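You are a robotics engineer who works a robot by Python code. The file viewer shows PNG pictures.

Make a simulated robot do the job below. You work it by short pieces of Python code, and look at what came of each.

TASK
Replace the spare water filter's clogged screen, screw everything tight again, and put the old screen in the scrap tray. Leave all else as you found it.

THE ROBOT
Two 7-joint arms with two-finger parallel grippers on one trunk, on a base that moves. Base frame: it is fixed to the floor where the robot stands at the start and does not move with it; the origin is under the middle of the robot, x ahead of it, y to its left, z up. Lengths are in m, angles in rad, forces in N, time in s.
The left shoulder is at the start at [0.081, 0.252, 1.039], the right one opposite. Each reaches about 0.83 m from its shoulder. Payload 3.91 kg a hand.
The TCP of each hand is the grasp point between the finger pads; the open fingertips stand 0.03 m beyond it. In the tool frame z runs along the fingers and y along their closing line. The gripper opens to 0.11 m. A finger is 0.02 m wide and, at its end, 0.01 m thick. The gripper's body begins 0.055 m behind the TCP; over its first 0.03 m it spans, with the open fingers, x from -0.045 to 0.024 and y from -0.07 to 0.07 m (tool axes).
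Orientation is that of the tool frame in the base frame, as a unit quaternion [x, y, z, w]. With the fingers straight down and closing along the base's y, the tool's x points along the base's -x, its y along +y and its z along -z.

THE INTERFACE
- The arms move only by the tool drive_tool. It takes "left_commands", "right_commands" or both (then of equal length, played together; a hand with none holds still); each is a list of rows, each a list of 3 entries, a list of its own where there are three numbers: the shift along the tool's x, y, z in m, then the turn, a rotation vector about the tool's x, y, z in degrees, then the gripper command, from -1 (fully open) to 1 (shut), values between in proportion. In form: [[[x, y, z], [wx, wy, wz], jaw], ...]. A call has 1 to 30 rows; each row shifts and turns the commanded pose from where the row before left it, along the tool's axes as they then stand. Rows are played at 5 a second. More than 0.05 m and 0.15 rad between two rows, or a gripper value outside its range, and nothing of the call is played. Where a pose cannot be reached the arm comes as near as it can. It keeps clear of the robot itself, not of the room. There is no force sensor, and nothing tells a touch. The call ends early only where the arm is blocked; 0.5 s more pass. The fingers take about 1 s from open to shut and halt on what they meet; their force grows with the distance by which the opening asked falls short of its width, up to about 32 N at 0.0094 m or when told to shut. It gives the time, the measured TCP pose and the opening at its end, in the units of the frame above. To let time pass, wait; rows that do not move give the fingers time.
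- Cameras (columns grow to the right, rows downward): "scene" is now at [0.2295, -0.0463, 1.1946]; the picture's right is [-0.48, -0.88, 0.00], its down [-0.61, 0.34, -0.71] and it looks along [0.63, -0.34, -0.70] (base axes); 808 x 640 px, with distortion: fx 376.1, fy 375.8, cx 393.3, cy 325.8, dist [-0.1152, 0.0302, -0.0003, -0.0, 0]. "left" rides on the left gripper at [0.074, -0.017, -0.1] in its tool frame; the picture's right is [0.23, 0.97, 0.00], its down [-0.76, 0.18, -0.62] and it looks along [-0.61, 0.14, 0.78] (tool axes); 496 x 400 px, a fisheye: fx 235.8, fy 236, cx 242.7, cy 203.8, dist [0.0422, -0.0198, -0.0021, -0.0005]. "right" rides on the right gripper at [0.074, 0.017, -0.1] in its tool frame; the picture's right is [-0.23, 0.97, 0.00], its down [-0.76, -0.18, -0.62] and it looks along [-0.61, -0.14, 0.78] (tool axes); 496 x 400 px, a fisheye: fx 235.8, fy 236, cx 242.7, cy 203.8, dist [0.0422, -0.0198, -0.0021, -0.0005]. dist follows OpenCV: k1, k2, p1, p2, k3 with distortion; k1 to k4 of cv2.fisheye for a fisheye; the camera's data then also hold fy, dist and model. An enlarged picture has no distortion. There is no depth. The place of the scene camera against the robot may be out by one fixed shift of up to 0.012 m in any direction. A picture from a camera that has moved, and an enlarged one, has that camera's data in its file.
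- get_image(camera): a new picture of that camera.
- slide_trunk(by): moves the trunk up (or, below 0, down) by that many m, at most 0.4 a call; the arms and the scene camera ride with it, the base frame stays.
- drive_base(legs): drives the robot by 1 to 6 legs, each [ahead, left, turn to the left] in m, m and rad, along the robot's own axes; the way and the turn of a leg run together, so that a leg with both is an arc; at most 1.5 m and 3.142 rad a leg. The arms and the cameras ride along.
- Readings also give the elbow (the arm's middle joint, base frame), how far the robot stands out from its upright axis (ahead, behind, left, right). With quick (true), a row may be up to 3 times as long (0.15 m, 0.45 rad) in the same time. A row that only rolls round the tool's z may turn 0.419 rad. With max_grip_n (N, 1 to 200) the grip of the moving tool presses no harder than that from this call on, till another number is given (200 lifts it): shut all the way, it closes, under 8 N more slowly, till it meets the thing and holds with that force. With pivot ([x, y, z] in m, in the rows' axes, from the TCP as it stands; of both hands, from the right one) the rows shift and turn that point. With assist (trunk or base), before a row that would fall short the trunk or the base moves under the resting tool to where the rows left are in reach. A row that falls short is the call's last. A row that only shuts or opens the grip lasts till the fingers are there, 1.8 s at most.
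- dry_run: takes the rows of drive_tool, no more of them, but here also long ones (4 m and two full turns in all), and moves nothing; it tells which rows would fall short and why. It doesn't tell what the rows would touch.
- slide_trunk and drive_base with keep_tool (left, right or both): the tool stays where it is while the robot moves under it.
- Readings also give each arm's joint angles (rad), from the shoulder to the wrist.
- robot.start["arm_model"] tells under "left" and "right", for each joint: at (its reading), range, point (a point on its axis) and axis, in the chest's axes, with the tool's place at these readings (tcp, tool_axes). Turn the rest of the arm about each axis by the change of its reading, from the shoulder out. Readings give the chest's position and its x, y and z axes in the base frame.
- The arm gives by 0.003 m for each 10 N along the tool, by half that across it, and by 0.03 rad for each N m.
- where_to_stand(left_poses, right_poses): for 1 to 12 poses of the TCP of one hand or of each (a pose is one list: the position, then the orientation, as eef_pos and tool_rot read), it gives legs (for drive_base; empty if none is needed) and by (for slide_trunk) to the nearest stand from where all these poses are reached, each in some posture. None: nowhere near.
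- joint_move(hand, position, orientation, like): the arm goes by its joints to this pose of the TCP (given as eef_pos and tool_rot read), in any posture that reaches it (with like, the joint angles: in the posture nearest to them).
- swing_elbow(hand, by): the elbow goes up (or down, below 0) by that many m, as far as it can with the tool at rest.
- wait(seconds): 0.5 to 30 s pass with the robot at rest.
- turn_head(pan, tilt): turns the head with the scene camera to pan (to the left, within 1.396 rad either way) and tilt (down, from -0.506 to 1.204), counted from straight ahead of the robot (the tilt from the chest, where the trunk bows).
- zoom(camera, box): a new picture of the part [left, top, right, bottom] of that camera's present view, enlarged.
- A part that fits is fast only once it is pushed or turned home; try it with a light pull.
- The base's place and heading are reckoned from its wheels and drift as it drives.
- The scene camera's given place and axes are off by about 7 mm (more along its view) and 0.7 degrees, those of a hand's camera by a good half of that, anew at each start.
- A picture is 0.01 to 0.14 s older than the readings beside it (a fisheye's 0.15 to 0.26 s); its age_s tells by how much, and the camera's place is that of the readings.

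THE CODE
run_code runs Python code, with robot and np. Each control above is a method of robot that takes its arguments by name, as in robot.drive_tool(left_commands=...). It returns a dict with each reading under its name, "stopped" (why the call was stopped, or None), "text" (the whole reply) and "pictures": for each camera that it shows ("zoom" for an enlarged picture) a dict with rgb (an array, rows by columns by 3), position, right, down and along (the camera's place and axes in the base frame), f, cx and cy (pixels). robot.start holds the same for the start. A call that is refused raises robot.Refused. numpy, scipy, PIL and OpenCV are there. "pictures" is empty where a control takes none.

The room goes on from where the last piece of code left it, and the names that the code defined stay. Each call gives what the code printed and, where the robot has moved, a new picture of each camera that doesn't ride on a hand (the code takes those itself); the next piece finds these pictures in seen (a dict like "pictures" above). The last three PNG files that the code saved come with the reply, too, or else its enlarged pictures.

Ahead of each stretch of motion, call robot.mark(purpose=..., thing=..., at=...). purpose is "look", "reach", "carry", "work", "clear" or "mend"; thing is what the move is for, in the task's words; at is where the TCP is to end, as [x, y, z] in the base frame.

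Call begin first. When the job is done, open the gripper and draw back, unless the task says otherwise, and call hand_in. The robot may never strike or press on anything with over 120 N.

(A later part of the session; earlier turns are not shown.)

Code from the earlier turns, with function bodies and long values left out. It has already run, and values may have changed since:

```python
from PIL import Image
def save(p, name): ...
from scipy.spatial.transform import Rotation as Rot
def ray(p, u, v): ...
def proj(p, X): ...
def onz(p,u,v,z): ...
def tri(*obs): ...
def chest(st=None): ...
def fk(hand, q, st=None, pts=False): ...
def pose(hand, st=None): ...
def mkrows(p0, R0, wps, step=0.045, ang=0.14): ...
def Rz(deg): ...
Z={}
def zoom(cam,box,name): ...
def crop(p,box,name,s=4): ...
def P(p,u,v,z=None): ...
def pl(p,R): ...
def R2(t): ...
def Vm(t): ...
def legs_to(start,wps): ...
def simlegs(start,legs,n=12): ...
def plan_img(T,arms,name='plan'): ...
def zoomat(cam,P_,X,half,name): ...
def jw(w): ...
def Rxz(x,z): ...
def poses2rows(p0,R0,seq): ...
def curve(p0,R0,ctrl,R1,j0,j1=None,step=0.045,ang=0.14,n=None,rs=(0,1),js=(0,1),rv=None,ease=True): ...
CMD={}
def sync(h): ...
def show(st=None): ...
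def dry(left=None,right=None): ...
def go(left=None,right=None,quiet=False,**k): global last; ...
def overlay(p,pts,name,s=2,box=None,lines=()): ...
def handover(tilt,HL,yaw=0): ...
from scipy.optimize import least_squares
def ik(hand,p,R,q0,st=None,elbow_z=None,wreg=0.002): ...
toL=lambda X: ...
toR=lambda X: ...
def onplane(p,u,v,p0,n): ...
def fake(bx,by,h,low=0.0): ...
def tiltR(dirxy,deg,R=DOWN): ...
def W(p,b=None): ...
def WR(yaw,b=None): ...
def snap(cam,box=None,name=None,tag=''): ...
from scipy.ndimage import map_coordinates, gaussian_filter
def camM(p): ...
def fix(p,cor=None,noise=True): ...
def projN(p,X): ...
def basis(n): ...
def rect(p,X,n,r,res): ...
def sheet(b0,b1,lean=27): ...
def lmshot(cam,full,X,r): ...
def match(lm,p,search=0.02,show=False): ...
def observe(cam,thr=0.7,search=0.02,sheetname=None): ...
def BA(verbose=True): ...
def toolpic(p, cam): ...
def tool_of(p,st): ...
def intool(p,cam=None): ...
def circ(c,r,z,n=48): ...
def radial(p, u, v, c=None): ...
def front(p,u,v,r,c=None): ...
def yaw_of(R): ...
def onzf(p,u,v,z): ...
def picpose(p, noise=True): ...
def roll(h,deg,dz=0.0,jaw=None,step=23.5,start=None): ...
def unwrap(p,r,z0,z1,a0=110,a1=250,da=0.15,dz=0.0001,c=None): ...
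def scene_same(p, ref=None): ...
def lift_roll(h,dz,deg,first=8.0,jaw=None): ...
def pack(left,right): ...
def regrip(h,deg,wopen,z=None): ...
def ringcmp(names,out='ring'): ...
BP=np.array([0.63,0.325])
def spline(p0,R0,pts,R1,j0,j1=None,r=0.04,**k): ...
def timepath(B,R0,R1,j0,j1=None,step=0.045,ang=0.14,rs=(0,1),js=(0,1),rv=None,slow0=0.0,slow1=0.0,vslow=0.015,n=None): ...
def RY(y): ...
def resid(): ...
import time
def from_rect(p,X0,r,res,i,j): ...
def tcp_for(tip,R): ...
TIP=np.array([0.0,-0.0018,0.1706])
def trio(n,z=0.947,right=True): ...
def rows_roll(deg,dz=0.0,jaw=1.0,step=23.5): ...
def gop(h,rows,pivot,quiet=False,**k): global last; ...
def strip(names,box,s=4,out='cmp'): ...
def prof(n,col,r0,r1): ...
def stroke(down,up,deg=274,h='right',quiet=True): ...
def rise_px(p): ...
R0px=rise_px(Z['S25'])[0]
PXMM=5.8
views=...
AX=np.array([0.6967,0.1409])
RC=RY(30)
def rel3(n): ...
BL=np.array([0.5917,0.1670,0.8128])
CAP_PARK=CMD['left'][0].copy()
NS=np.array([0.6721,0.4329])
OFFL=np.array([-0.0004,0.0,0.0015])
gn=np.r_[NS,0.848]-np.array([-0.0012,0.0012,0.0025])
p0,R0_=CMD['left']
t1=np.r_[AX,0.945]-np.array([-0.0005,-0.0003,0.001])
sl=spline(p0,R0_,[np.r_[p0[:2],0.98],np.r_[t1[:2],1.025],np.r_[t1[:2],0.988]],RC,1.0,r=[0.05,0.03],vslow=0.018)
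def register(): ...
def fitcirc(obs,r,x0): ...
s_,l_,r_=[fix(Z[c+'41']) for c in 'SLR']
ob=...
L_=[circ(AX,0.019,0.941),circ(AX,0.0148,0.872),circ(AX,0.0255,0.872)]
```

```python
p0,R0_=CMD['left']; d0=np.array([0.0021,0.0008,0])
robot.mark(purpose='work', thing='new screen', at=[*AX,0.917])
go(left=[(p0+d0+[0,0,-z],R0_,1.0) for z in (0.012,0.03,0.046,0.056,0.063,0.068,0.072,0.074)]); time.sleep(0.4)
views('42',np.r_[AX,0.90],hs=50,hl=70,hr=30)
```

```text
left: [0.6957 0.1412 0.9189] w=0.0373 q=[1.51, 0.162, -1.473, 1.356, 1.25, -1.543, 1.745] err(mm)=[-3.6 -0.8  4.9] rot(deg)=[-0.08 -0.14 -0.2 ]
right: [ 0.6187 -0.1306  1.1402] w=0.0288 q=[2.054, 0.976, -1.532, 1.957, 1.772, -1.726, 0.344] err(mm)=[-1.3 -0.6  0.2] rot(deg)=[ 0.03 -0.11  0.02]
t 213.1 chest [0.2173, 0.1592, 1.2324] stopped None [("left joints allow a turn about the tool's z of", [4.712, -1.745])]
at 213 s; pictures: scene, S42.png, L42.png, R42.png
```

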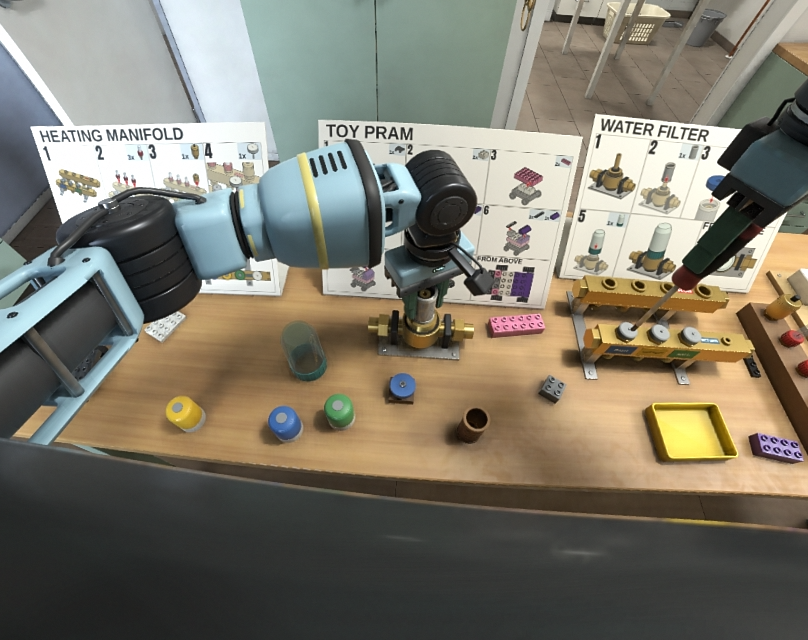

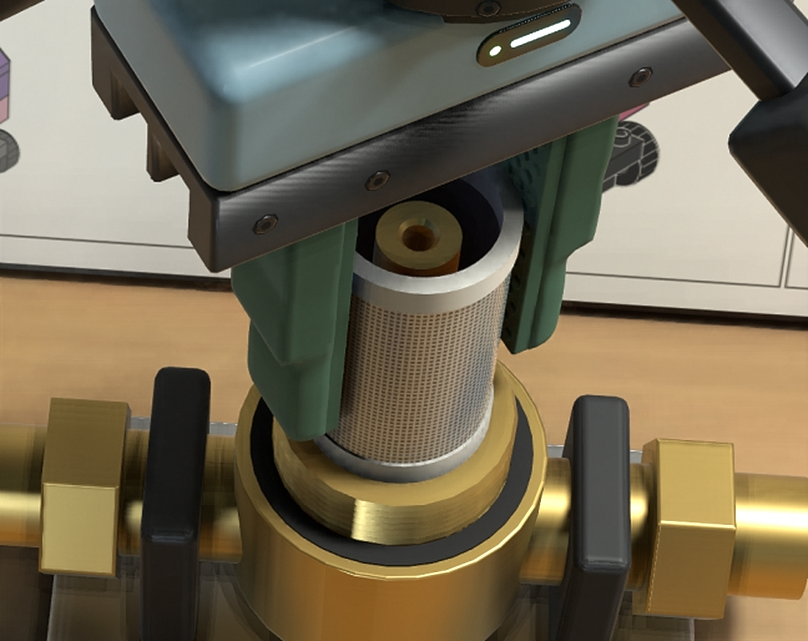

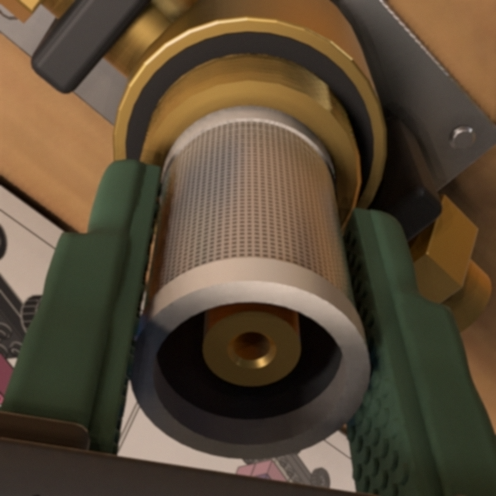

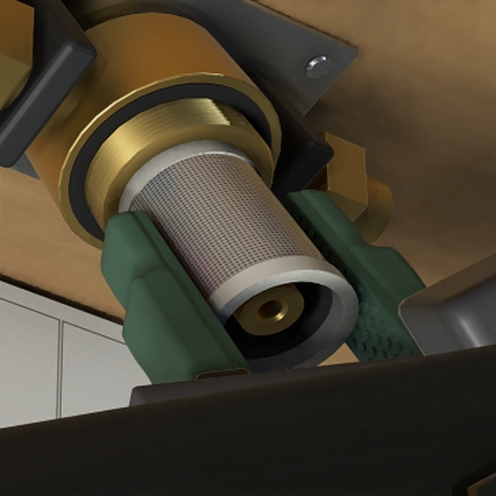

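```python
register()
s_,l_,r_=[fix(Z[c+'42']) for c in 'SLR']
ob=[(s_,358,277),(s_,385,290),(s_,420,294),(s_,470,283),(s_,508,253),(s_,523,215),(l_,250,279),(l_,190,294),(l_,310,292),(l_,133,375),(l_,370,372),(l_,250,460),(l_,175,435),(l_,330,432),(r_,222,320),(r_,255,285),(r_,305,270),(r_,345,281),(r_,360,312),(r_,335,354)]
print('top',fitcirc(ob,0.019,np.r_[AX,0.933]))
print('post',tri((s_,419,233),(l_,252,348),(r_,271,310)))
L_=[circ(AX,0.019,0.933),circ(AX,0.019,0.872)]
overlay(s_,[],'ov',2,(240,160,580,560),lines=L_); overlay(r_,[],'ov3',3,(60,80,400,400),lines=L_)
overlay(fix(scene_same(Z['S32'])),[],'ov2',2,(230,200,580,641),lines=L_)
```

```text
scene ['yel:0.96', 'blu:0.99', 'grn:0.99', 'boltR:0.97', 'mb1:0.99', 'mb2:1.00', 'pram2:1.00', 'pram5:1.00', 'pram7:1.00', 'pram8:0.87', 'wf0:0.99', 'wf1:0.99', 'wf3:1.00']
right ['yel:0.82', 'blu:0.85', 'grn:0.84', 'mb1:0.81', 'mb2:0.81', 'wf2:0.98', 'wf3:0.81']
left ['blu:0.77', 'grn:0.77', 'boltR:0.87', 'pram7:0.97']
top (array([0.6969, 0.1413, 0.9338]), array([ 0. ,  0.4,  0.1, -0.2, -0.1,  0.5,  0.3, -0. , -0.2, -0.1, -0.5,
        0.1, -0.7, -1.2, -1.9, -0.3, -0.1, -0.5, -0.2, -0.1]))
post (array([0.6963, 0.1404, 0.9276]), array([0.0003, 0.0002, 0.0003]))
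at 213 s; pictures: ov.png, ov3.png, ov2.png
```

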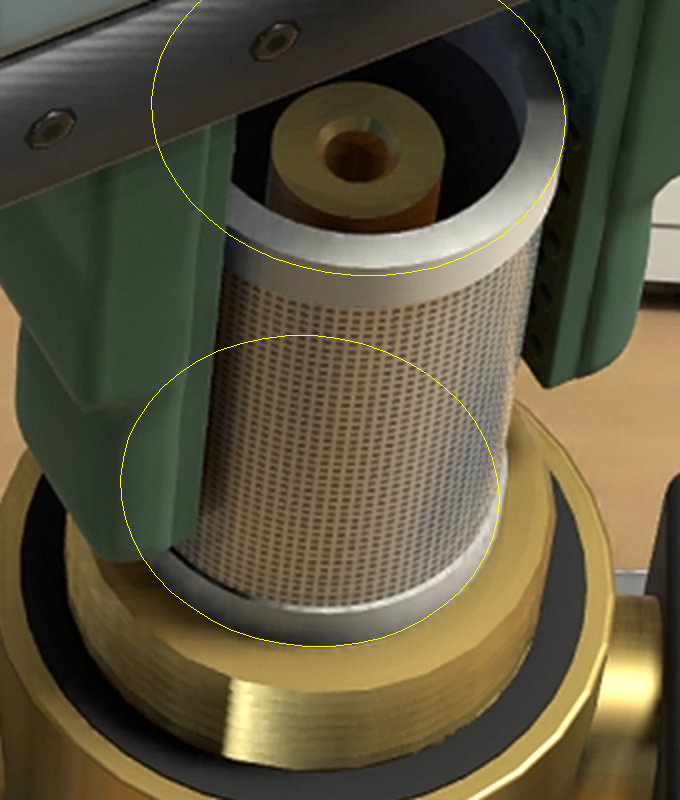

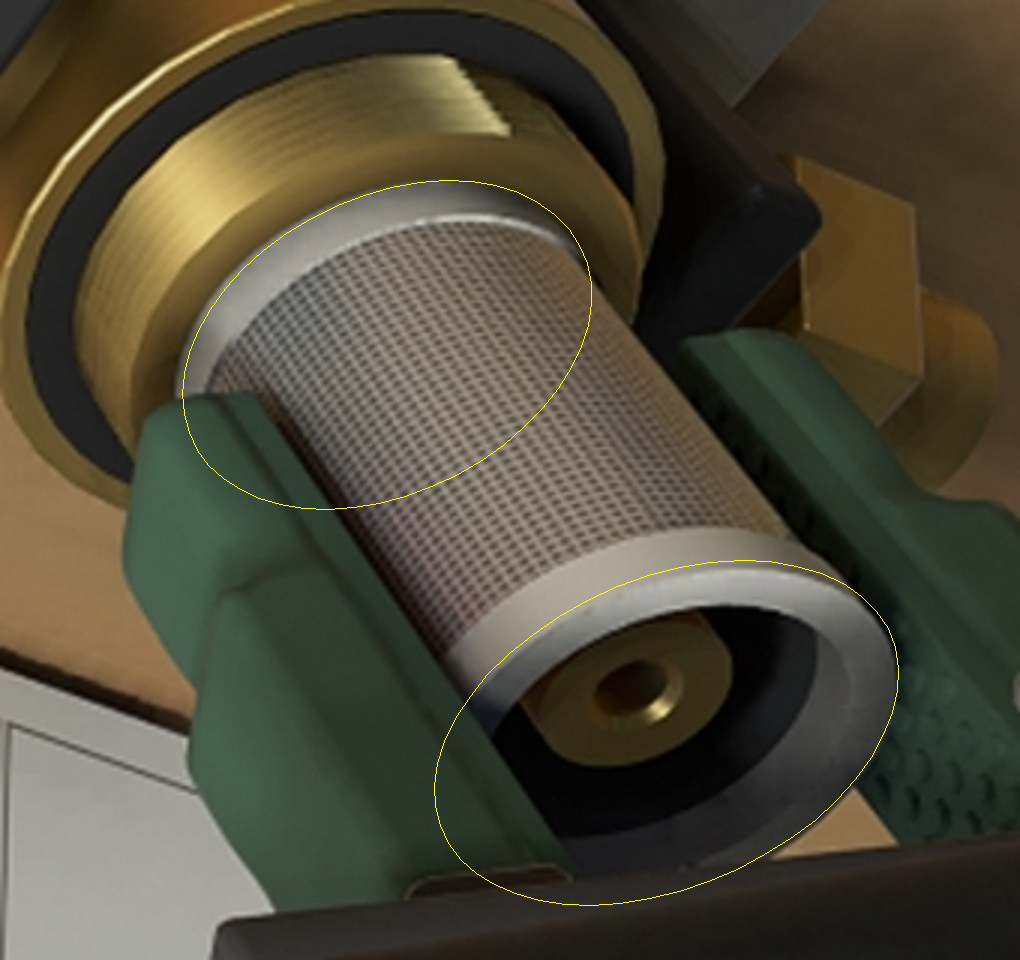

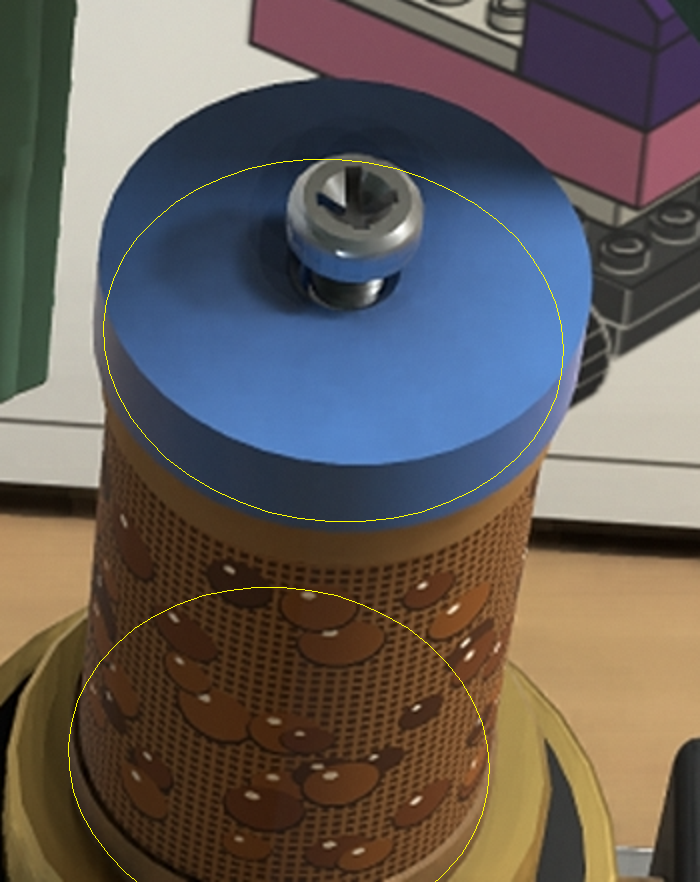

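```python
AX=np.array([0.6965,0.1407])
p0,R0_=CMD['left']; p1=p0+[-0.002,0,0.003]; gc2=CAP_PARK+[0,0.0006,0.0003]
sl=[(p1,R0_,1.0),(p1,R0_,jw(0.06))]+spline(p1,R0_,[np.r_[p1[:2],1.0],np.r_[gc2[:2],0.985],gc2],RC,jw(0.06),jw(0.054),r=[0.03,0.06],js=(0.85,1))
for s_ in sl: print(s_[0],round(np.linalg.norm(s_[0][:2]-AX),3))
robot.mark(purpose='reach', thing='filter cap with its screw', at=gc2.tolist())
go(left=sl); time.sleep(0.3)
views('43',BL+[0,0,0.01],hs=40,hl=50,hr=22,cams=('scene','left'))
snap('scene',[390,270,460,326],'S43f')
```

```text
[0.6973 0.142  0.917 ] 0.002
[0.6973 0.142  0.917 ] 0.002
[0.6973 0.142  0.9348] 0.002
[0.6973 0.142  0.9654] 0.002
[0.679  0.1462 0.9961] 0.018
[0.64   0.1553 0.9916] 0.058
[0.6064 0.1631 0.9723] 0.093
[0.5933 0.1661 0.9349] 0.106
[0.5929 0.1662 0.8945] 0.107
[0.5929 0.1662 0.8639] 0.107
[0.5929 0.1662 0.8461] 0.107
left: [0.5907 0.1661 0.8469] w=0.0544 q=[1.34, 0.304, -1.576, 1.724, 1.084, -1.497, 2.007] err(mm)=[-2.2 -0.1  0.8] rot(deg)=[-0.03  0.11 -0.2 ]
right: [ 0.6195 -0.1296  1.1395] w=0.0288 q=[2.056, 0.977, -1.532, 1.957, 1.772, -1.728, 0.344] err(mm)=[-0.5  0.4 -0.5] rot(deg)=[ 0.03 -0.11  0.02]
t 216.2 chest [0.2181, 0.1597, 1.2331] stopped None [("left joints allow a turn about the tool's z of", [5.061, -1.571])]
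at 216 s; pictures: scene, S43.png, L43.png, S43f.png
```

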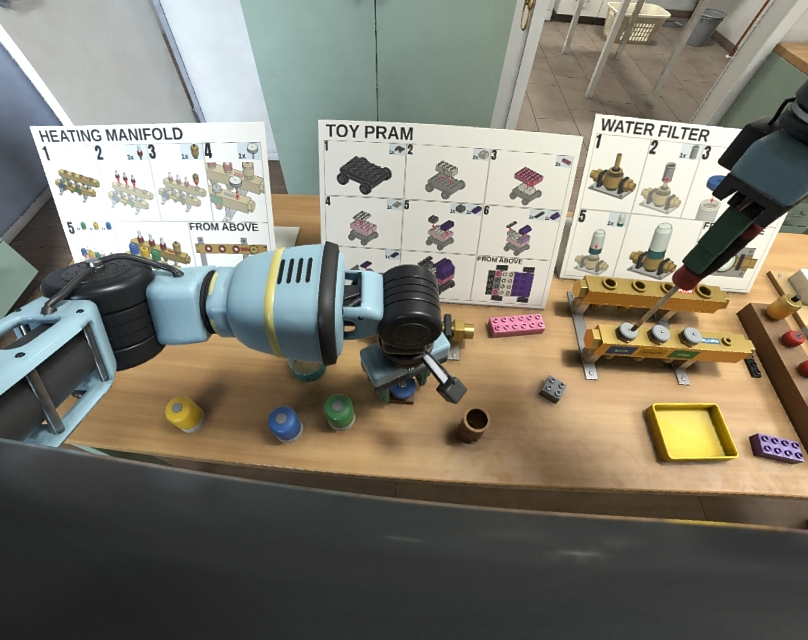

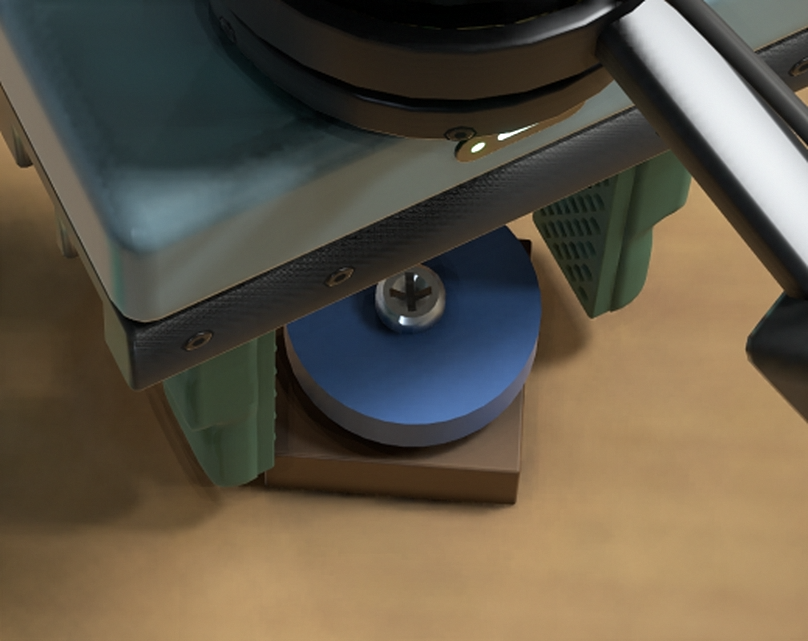

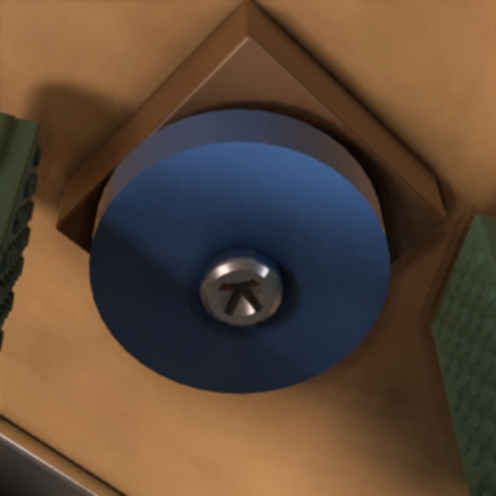

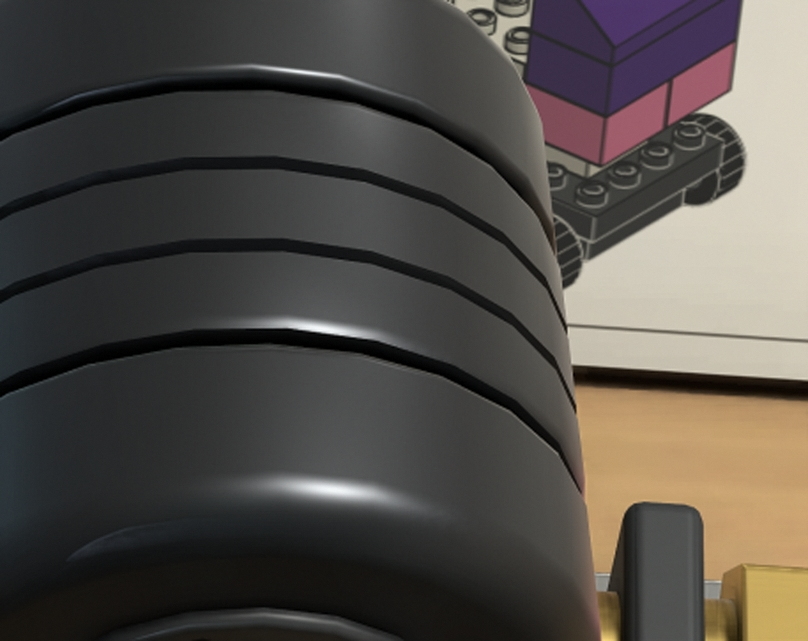

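```python
p0,R0_=CMD['left']; p1=p0+[0.001,0,0.0006]
go(left=[(p1,R0_,1.0)],max_grip_n=16)
robot.mark(purpose='carry', thing='filter cap with its screw', at=[*AX,0.963])
t1=np.r_[AX+[0.001,0.0006],0.9765]
sl=spline(p1,R0_,[np.r_[p1[:2],0.995],np.r_[t1[:2],1.015],t1],RC,1.0,r=[0.06,0.025],slow0=0.006,vslow=0.016)
for s_ in sl: print(s_[0],round(np.linalg.norm(s_[0][:2]-AX),3))
go(left=sl); time.sleep(0.4)
views('44',np.r_[AX,0.94],hs=40,hl=55,hr=24); register()
```

```text
left: [0.5921 0.1652 0.8478] w=0.0395 q=[1.344, 0.302, -1.574, 1.723, 1.087, -1.499, 2.004] err(mm)=[-1.8 -1.   1.1] rot(deg)=[-0.03  0.11 -0.2 ]
right: [ 0.6195 -0.1295  1.1394] w=0.0288 q=[2.056, 0.977, -1.532, 1.957, 1.772, -1.728, 0.344] err(mm)=[-0.5  0.5 -0.6] rot(deg)=[ 0.03 -0.11  0.02]
t 216.8 chest [0.2181, 0.1597, 1.2331] stopped None [("left joints allow a turn about the tool's z of", [5.061, -1.571])]
[0.5939 0.1662 0.8633] 0.106
[0.5939 0.1662 0.8913] 0.106
[0.5939 0.1662 0.9326] 0.106
[0.6015 0.1644 0.9734] 0.098
[0.6312 0.1573 1.0008] 0.067
[0.6709 0.1477 1.0099] 0.026
[0.697  0.1414 0.9965] 0.001
[0.6975 0.1413 0.9765] 0.001
left: [0.6956 0.1399 0.9771] w=0.0391 q=[1.593, 0.171, -1.415, 1.414, 1.319, -1.644, 1.778] err(mm)=[-1.9 -1.4  0.6] rot(deg)=[-0.03  0.11 -0.2 ]
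right: [ 0.6194 -0.1294  1.1398] w=0.0288 q=[2.056, 0.976, -1.532, 1.957, 1.773, -1.728, 0.344] err(mm)=[-0.6  0.6 -0.2] rot(deg)=[ 0.03 -0.11  0.02]
t 218.9 chest [0.218, 0.1598, 1.2332] stopped None [("left joints allow a turn about the tool's z of", [4.712, -1.222])]
scene ['yel:0.98', 'blu:0.99', 'grn:1.00', 'hole:1.00', 'boltR:0.97', 'mb1:0.98', 'mb2:0.99', 'pram2:1.00', 'pram5:0.92', 'pram6:1.00', 'pram7:1.00', 'man0:1.00', 'wf0:1.00', 'wf1:1.00', 'wf3:1.00']
right ['yel:0.82', 'blu:0.86', 'grn:0.86', 'hole:0.97', 'mb1:0.81', 'mb2:0.81', 'wf2:0.98', 'wf3:0.81']
left ['yel:0.78', 'blu:0.84', 'grn:0.84', 'hole:0.96', 'boltR:0.86', 'pram5:1.00', 'pram6:0.85', 'pram7:0.98']
at 219 s; pictures: scene, S44.png, L44.png, R44.png
```

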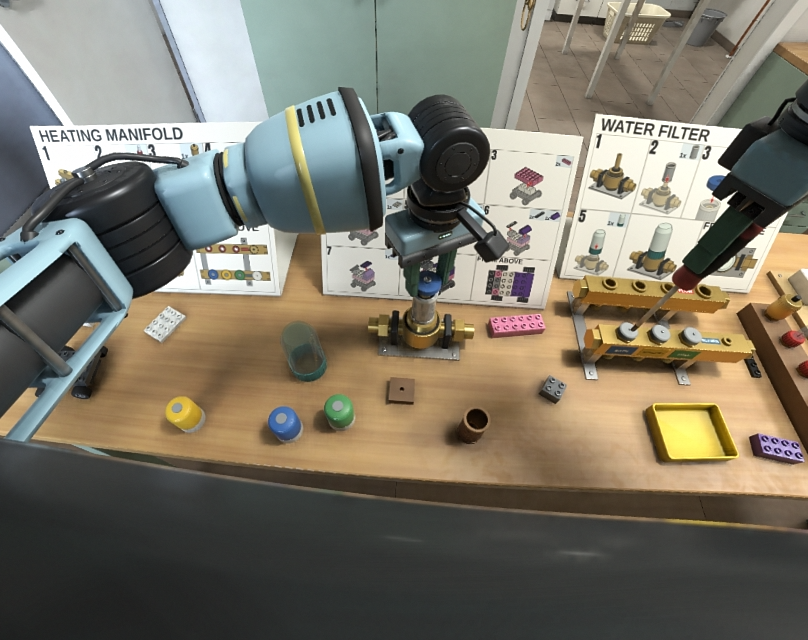

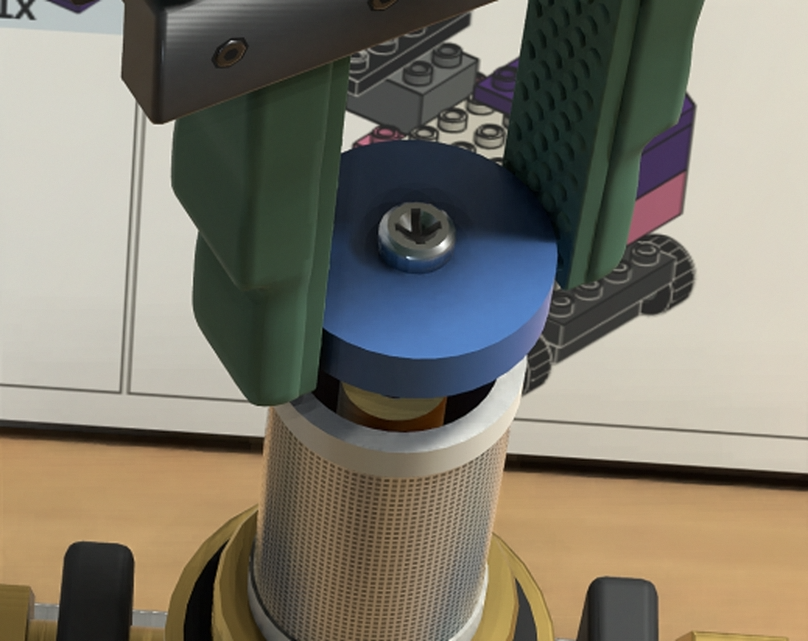

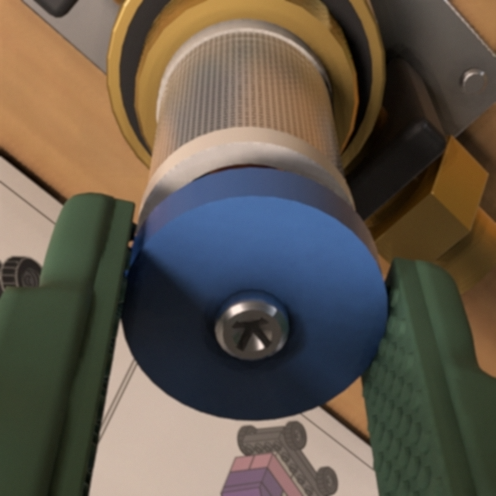

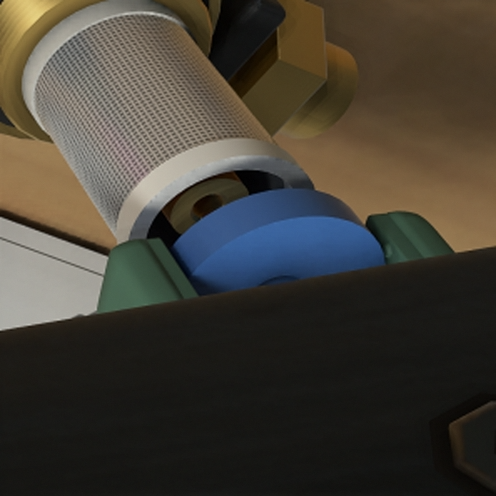

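```python
def edgefit(pics,x0,r,arcs,srch=0.0009,it=3,fit_r=False):
    x=np.r_[x0,r].astype(float)
    for _ in range(it):
        ob=[]
        for p,arc in zip(pics,arcs):
            im=gaussian_filter(p['rgb'].astype(np.float32),(1,1,0))
            for a0,a1 in arc:
                for a in np.radians(np.arange(a0,a1,3.0)):
                    rr=x[3]+np.linspace(-srch,srch,61); G=np.c_[x[0]+rr*np.cos(a),x[1]+rr*np.sin(a),np.full(61,x[2])]; uv=projN(p,G)
                    if uv.min()<2 or uv[:,0].max()>im.shape[1]-3 or uv[:,1].max()>im.shape[0]-3: continue
                    g=np.stack([map_coordinates(im[...,c],[uv[:,1],uv[:,0]],order=1) for c in range(3)],1)
                    d=np.linalg.norm(gaussian_filter(np.gradient(g,axis=0),(2,0)),axis=1); i=int(np.argmax(d))
                    if 2<i<58 and d[i]>0.25: ob.append((ray(p,*uv[i])))
        O=np.array([o for o,d in ob]); D=np.array([d for o,d in ob])
        def f(y):
            Q=O+D*((y[2]-O[:,2])/D[:,2])[:,None]; return (np.hypot(Q[:,0]-y[0],Q[:,1]-y[1])-(y[3] if fit_r else r))*1000
        s=least_squares(f,x,loss='cauchy',f_scale=0.15,x_scale=1e-3); x=s.x
    return x,len(ob),float(np.median(np.abs(s.fun)))
s_,l_,r_=[fix(Z[c+'44']) for c in 'SLR']
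H,e=tri((s_,417,227),(l_,252,333)); print('head',H,e)
cap=edgefit([s_,l_,r_],np.r_[H[:2],H[2]-0.0045],0.020,[[(150,270),(-10,50)],[(0,360)],[(190,280)]],fit_r=True); print('cap',cap)
scr=edgefit([s_,l_,r_],np.r_[AX,0.9338],0.019,[[(140,260)],[(170,270)],[(180,330)]],fit_r=True); print('screen',scr)
L_=[circ(cap[0][:2],cap[0][3],cap[0][2]),circ(scr[0][:2],scr[0][3],scr[0][2])]
overlay(s_,[],'ov',2,(240,120,580,500),lines=L_); overlay(r_,[],'ov3',3,(90,110,400,330),lines=L_); overlay(l_,[],'ov2',3,(100,110,400,430),lines=L_)
```

```text
head [0.6954 0.1401 0.9626] [0.0002 0.0002]
cap (array([0.6945, 0.1398, 0.9594, 0.0196]), 174, 0.05561582362107603)
screen (array([0.697 , 0.1408, 0.9334, 0.0188]), 114, 0.06774194083134476)
at 219 s; pictures: ov.png, ov3.png, ov2.png
```

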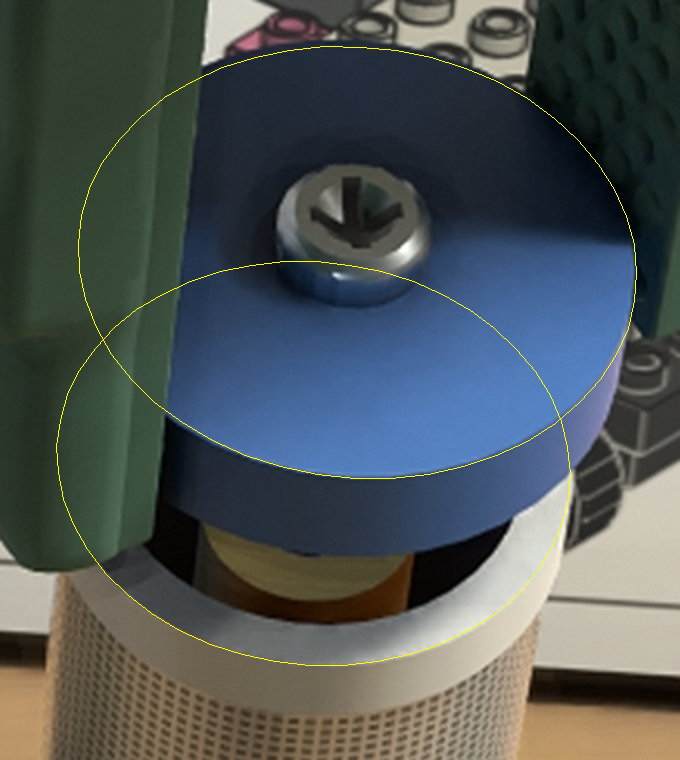

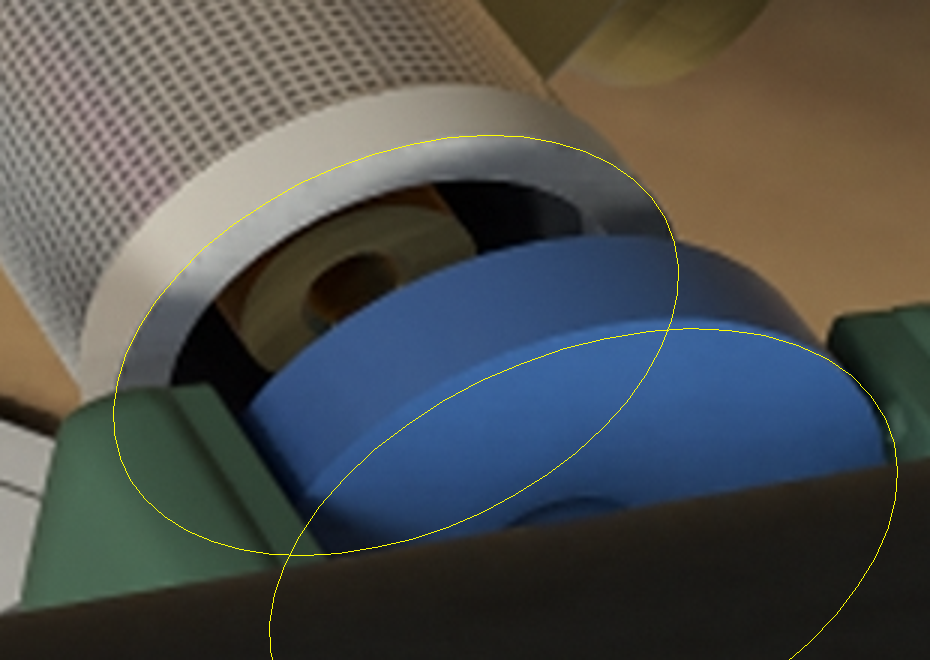

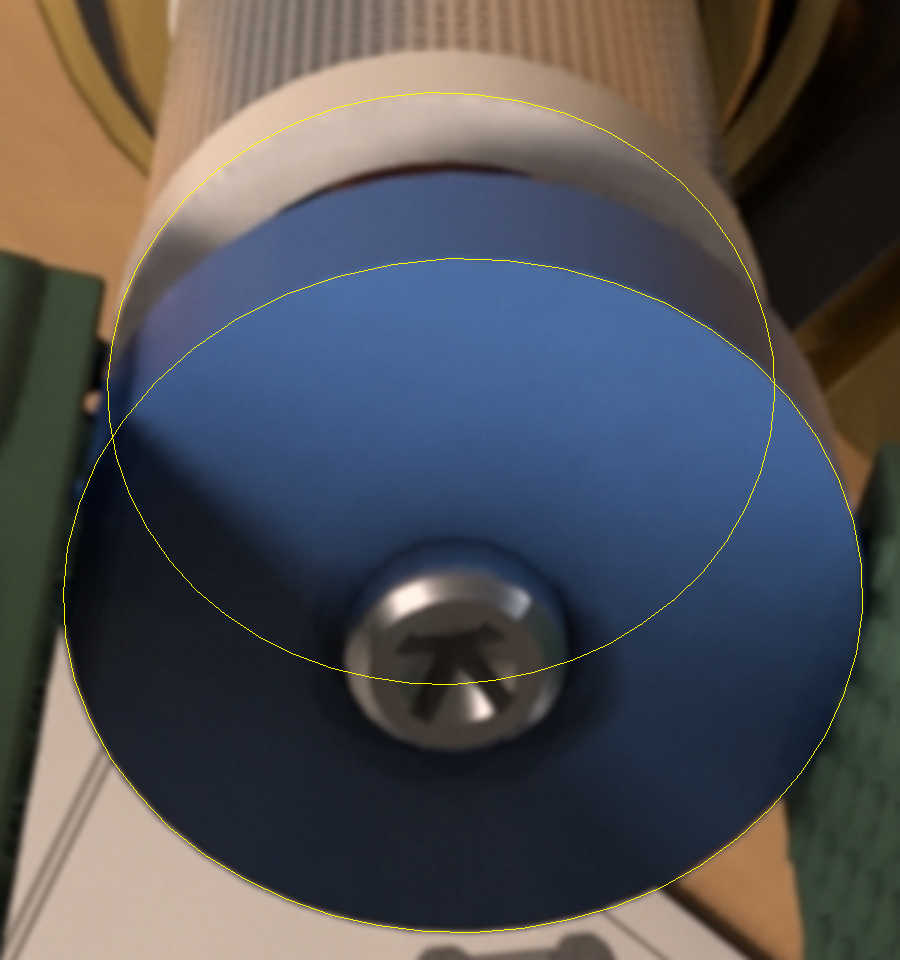

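```python
p0,R0_=CMD['left']; d0=np.array([0.0017,0.0007,0])
robot.mark(purpose='work', thing='filter cap with its screw', at=[*AX,0.961])
go(left=[(p0+d0+[0,0,-z],R0_,1.0) for z in (0.004,0.008,0.0115,0.0145,0.017,0.019)]); time.sleep(0.4)
views('45',np.r_[AX,0.94],hs=40,hl=55,hr=24); register()
s_,l_,r_=[fix(Z[c+'45']) for c in 'SLR']
cap=edgefit([s_,l_,r_],np.r_[AX,0.9424],0.020,[[(150,270),(-10,50)],[(0,360)],[(190,280)]],fit_r=True,srch=0.0012); print('cap',cap)
```

```text
left: [0.6968 0.1416 0.9619] w=0.0391 q=[1.569, 0.169, -1.426, 1.395, 1.299, -1.62, 1.763] err(mm)=[-2.4 -0.4  4.4] rot(deg)=[-0.03  0.11 -0.2 ]
right: [ 0.6199 -0.132   1.1391] w=0.0288 q=[2.054, 0.976, -1.532, 1.957, 1.772, -1.726, 0.344] err(mm)=[-0.1 -2.  -0.9] rot(deg)=[ 0.03 -0.11  0.02]
t 220.2 chest [0.2166, 0.158, 1.2328] stopped None [("left joints allow a turn about the tool's z of", [4.712, -1.222])]
scene ['yel:0.97', 'blu:1.00', 'grn:0.99', 'hole:1.00', 'boltR:0.98', 'mb1:0.99', 'mb2:0.99', 'pram2:1.00', 'pram5:0.97', 'pram6:1.00', 'pram7:1.00', 'man0:0.95', 'wf0:0.99', 'wf1:0.99', 'wf3:1.00']
right ['yel:0.82', 'blu:0.85', 'grn:0.85', 'hole:0.96', 'mb1:0.80', 'mb2:0.80', 'wf2:0.98', 'wf3:0.81']
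left ['yel:0.77', 'blu:0.81', 'grn:0.83', 'hole:0.96', 'boltR:0.87', 'pram5:1.00', 'pram6:0.76', 'pram7:0.98']
cap (array([0.6981, 0.1415, 0.942 , 0.02  ]), 202, 0.08310787590468105)
at 220 s; pictures: scene, S45.png, L45.png, R45.png
```

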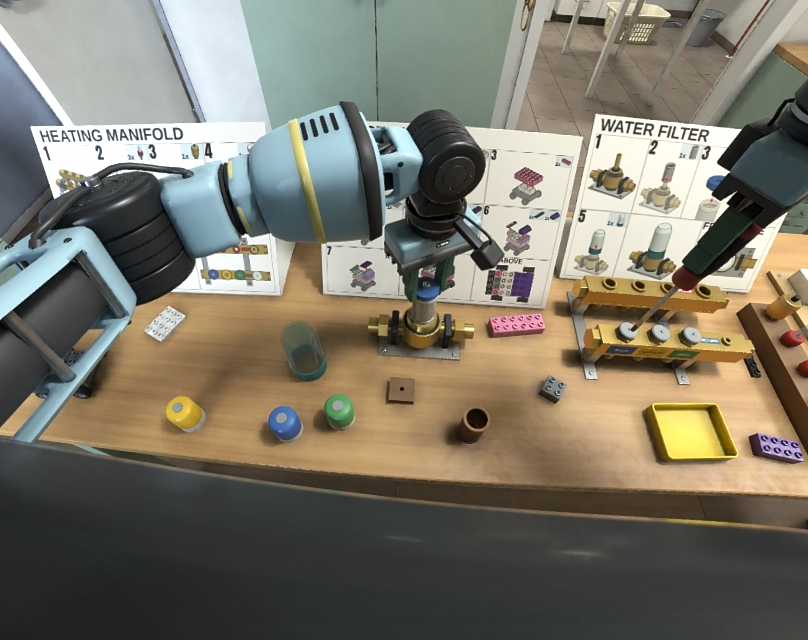

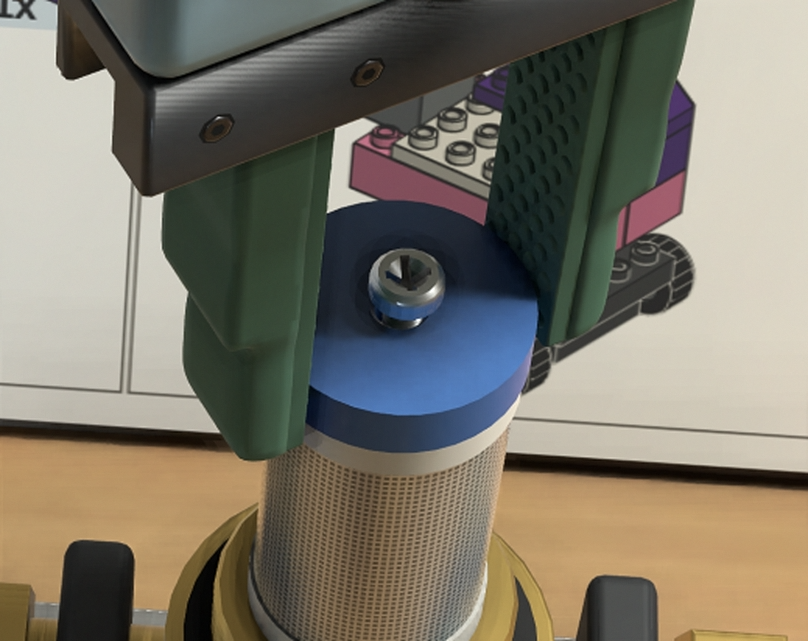

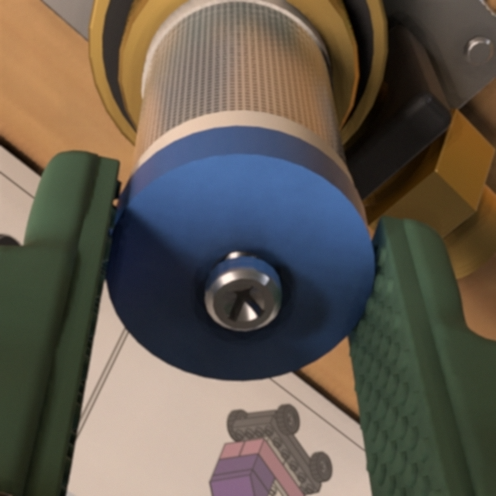

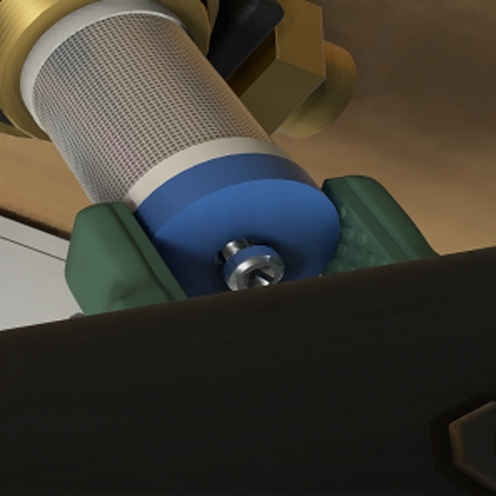

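```python
p0,R0_=CMD['left']; p1=p0+[-0.0022,-0.001,0.0015]
LW=np.array([0.61,0.38,0.985])
robot.mark(purpose='clear', thing='filter cap', at=LW.tolist())
sl=[(p1,R0_,1.0),(p1,R0_,1.0),(p1,R0_,jw(0.062))]+spline(p1,R0_,[np.r_[p1[:2],1.015],LW],RY(-15),jw(0.062),jw(0.08),r=0.025,rs=(0.15,1))
# the right hand follows to above the screw, wound for tightening
RS2=RY(180); tr=tcp_for(np.r_[AX,0.952+0.014],RS2)
sr=[(*CMD['right'],1.0)]*2+curve(*CMD['right'],[[0.64,-0.06,1.16],tr+[0,-0.02,0.03],tr],RS2,1.0,rs=(0,0.97),rv=[0,0,-np.radians(145)])
for i,b_ in enumerate(sr): print(np.round(np.linalg.norm(sl[min(i,len(sl)-1)][0][:2]-b_[0][:2]),2),end=' ')
if 'every' in dry(left=sl,right=sr):
    go(left=sl,right=sr,max_grip_n=200); time.sleep(0.5)
    trio('46',z=0.952); register()
```

```text
0.28 0.28 0.27 0.26 0.25 0.27 0.29 0.31 0.33 0.36 0.38 0.38 0.37 0.35 0.34 0.33 0.31 0.3 0.29 0.28 0.26 0.26 rows 22 every row is in reach
left: [0.6071 0.3798 0.984 ] w=0.0802 q=[1.534, 0.953, -1.389, 2.129, 1.386, -1.611, 0.939] err(mm)=[-2.9 -0.2 -1. ] rot(deg)=[ 0.21 -0.14  0.07]
right: [0.6957 0.1411 1.136 ] w=0.0288 q=[1.963, 0.154, -1.45, 1.368, 1.67, -1.733, -1.951] err(mm)=[-0.8  2.2 -0.6] rot(deg)=[-0.11  0.   -0.23]
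t 225.1 chest [0.2181, 0.1597, 1.2329] stopped None [("left joints allow a turn about the tool's z of", [3.84, -2.094]), ("right joints allow a turn about the tool's z of", [5.411, -1.047])]
scene ['yel:0.96', 'blu:0.99', 'grn:0.99', 'hole:0.99', 'boltR:0.98', 'mb1:0.99', 'mb2:0.99', 'pram0:1.00', 'pram2:1.00', 'pram3:1.00', 'pram5:1.00', 'pram6:1.00', 'pram7:1.00', 'pram8:0.99', 'man2:1.00', 'wf0:1.00', 'wf1:0.99', 'wf2:0.99', 'wf3:1.00']
right ['yel:0.77', 'mb1:0.80', 'pram3:0.93', 'pram6:0.91', 'pram7:0.76', 'man0:0.82', 'man3:0.93']
left ['yel:0.81', 'blu:0.77', 'grn:0.82', 'hole:0.98', 'pram2:0.93', 'pram5:0.85', 'man1:0.96']
at 225 s; pictures: scene, S46.png, L46.png, R46.png
```

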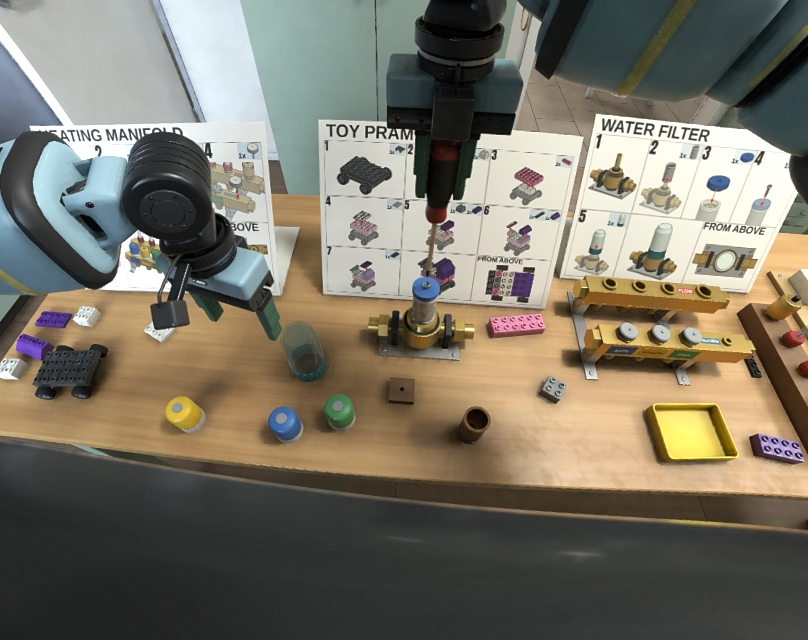

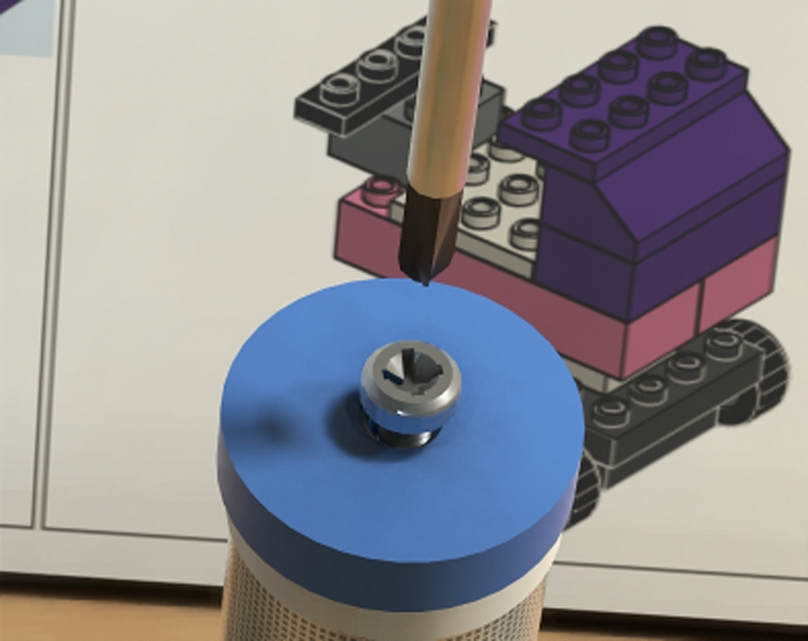

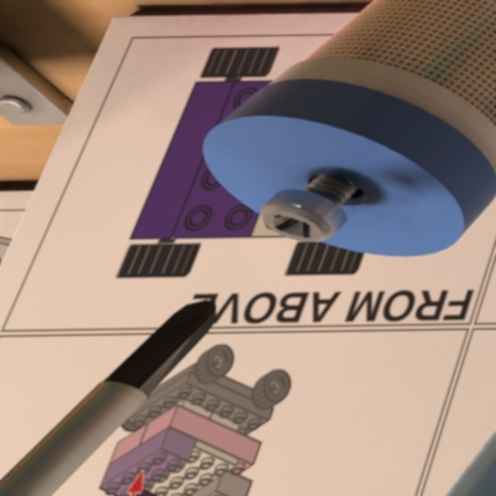

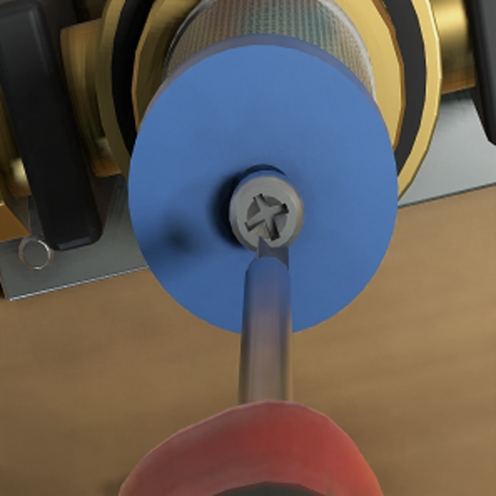

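```python
s_,l_,r_=[fix(Z[c+'46']) for c in 'SLR']
H,e=tri((s_,413,370),(r_,267,216),(l_,296,226)); print('head',H,e)
T,e=tri((s_,425,283),(l_,212,303)); print('tip',T,e,'rel mm',(T-H)*1000,proj(r_,T))
pt,Rt=picpose(Z['R46']); print('tip in tool',Rt.inv().apply(T-pt), pt-CMD['right'][0])
cap=edgefit([s_,l_,r_],np.r_[AX,0.9424],0.020,[[(0,360)],[(0,360)],[(0,360)]],fit_r=True,srch=0.0012); print('cap',cap)
Image.fromarray(np.clip(np.hstack([rect(p,H,[0,0,1],0.008,0.00004) for p in (s_,r_)]),0,255).astype(np.uint8)).save('cross.png')
```

```text
head [0.6966 0.1407 0.951 ] [0.0001 0.0005 0.0006]
tip [0.6961 0.1408 0.9669] [0.0006 0.0006] rel mm [-0.5038  0.0975 15.8522] [263.5814 247.1363]
tip in tool [-0.0002 -0.0018  0.1703] [-0.0003  0.0003  0.0006]
cap (array([0.697 , 0.1411, 0.9424, 0.02  ]), 342, 0.15928402958035118)
at 225 s; pictures: cross.png
```

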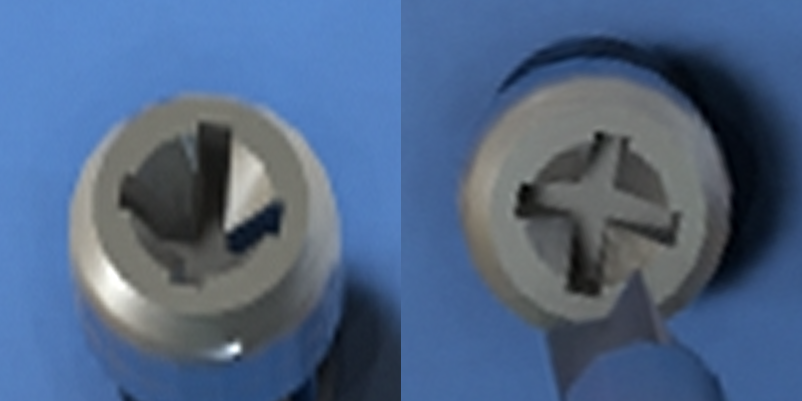

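```python
robot.mark(purpose='work', thing='screw on the filter cap', at=[*AX,1.115])
p0,R0_=CMD['right']; c0=p0+R0_.apply(TIP); R1=R0_*Rot.from_rotvec([0,0,-np.radians(10.7)]); Rh=R0_*Rot.from_rotvec([0,0,-np.radians(5.35)]); d0=np.array([0.0004,-0.0001,0])
go(right=[(tcp_for(c0+d0+[0,0,-0.006],Rh),Rh,1.0)]+[(tcp_for(c0+d0+[0,0,-z],R1),R1,1.0) for z in (0.012,0.0175,0.0215)]); time.sleep(0.3)
snap('scene',[396,256,456,304],'S47a')
gop('right',rows_roll(-60,-0.0005)+rows_roll(-214)+rows_roll(0,0.0095)+rows_roll(274),TIP); time.sleep(0.4)
snap('scene',[396,256,456,304],'S47'); snap('right',[219,87,255,123],'R47')
print('rise before',(rise_px(Z['S46'])[0]-R0px)/PXMM,'after',(rise_px(Z['S47'])[0]-R0px)/PXMM)
```

```text
left: [0.6068 0.3802 0.9856] w=0.0802 q=[1.534, 0.953, -1.389, 2.129, 1.386, -1.609, 0.941] err(mm)=[-3.2  0.2  0.6] rot(deg)=[ 0.2  -0.26  0.07]
right: [0.6979 0.139  1.1188] w=0.0288 q=[1.927, 0.157, -1.454, 1.377, 1.641, -1.717, -2.138] err(mm)=[0.7 0.2 3.7] rot(deg)=[-0.02  0.23 -0.26]
t 226.1 chest [0.2176, 0.1595, 1.233] stopped None [("right joints allow a turn about the tool's z of", [5.585, -0.873])]
Traceback (most recent call last):
  File "code95", line 6, in <module>
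    gop('right',rows_roll(-60,-0.0005)+rows_roll(-214)+rows_roll(0,0.0095)+rows_roll(274),TIP); time.sleep(0.4)
    ~~~^^^^^^^^^^^^^^^^^^^^^^^^^^^^^^^^^^^^^^^^^^^^^^^^^^^^^^^^^^^^^^^^^^^^^^^^^^^^^^^^^^^^^^^
  File "code67", line 8, in gop
    last=robot.drive_tool(**{h+'_commands':rows},pivot=[float(x) for x in pivot],**k)
Refused: the rows must be a list of 1 to 30 entries
at 226 s; pictures: scene, S47a.png
```

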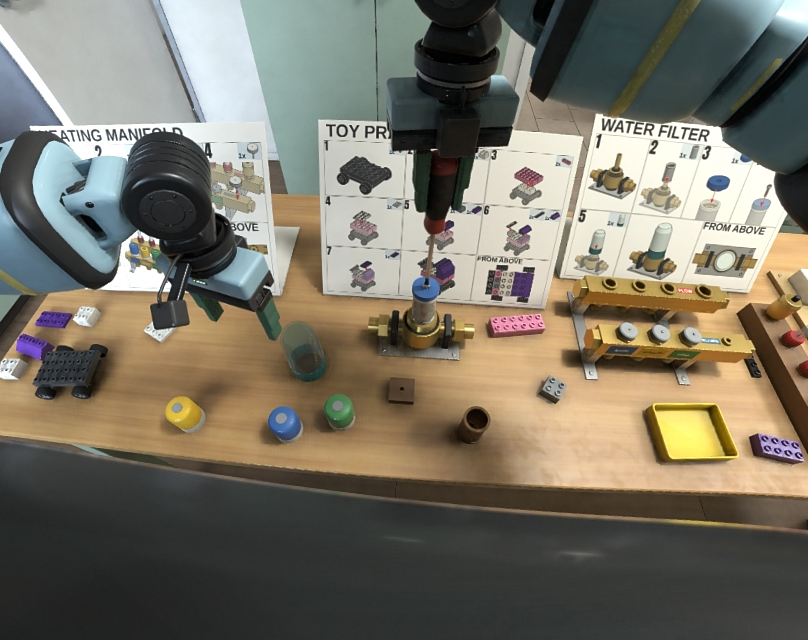

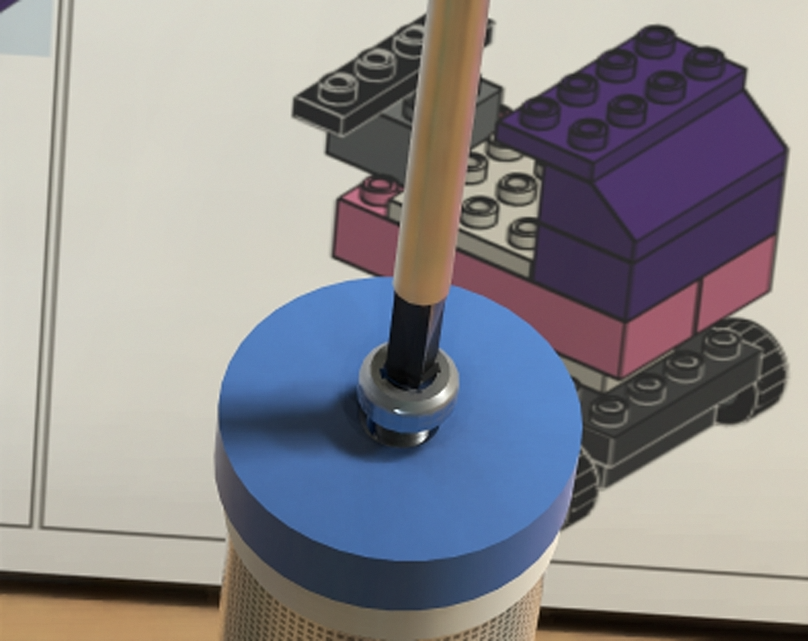

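```python
gop('right',rows_roll(-45,step=15)+rows_roll(-229)+rows_roll(0,0.0095)+rows_roll(274),TIP); time.sleep(0.4)
snap('scene',[396,256,456,304],'S47'); snap('right',[219,87,255,123],'R47')
print('rise before',(rise_px(Z['S46'])[0]-R0px)/PXMM,'after',(rise_px(Z['S47'])[0]-R0px)/PXMM, rise_px(Z['S46']),rise_px(Z['S47']))
```

```text
left: [0.6075 0.3799 0.9836] w=0.0802 q=[1.532, 0.953, -1.389, 2.128, 1.386, -1.609, 0.939] err(mm)=[-2.5 -0.1 -1.4] rot(deg)=[ 0.21 -0.14  0.07]
right: [0.6974 0.1393 1.1253] w=0.0288 q=[1.934, 0.155, -1.445, 1.377, 1.639, -1.73, -2.14] err(mm)=[0.2 0.5 0.7] rot(deg)=[-0.22 -0.14  0.08]
t 231.9 chest [0.2183, 0.1595, 1.233] stopped None [("right joints allow a turn about the tool's z of", [5.585, -0.873])]
rise before 3.75254473833387 after 2.946439204322007 (np.float64(149.31842229940935), np.float64(561.7228094497767)) (np.float64(144.64301020214054), np.float64(561.0147070205575))
at 232 s; pictures: scene, S47.png, R47.png
```

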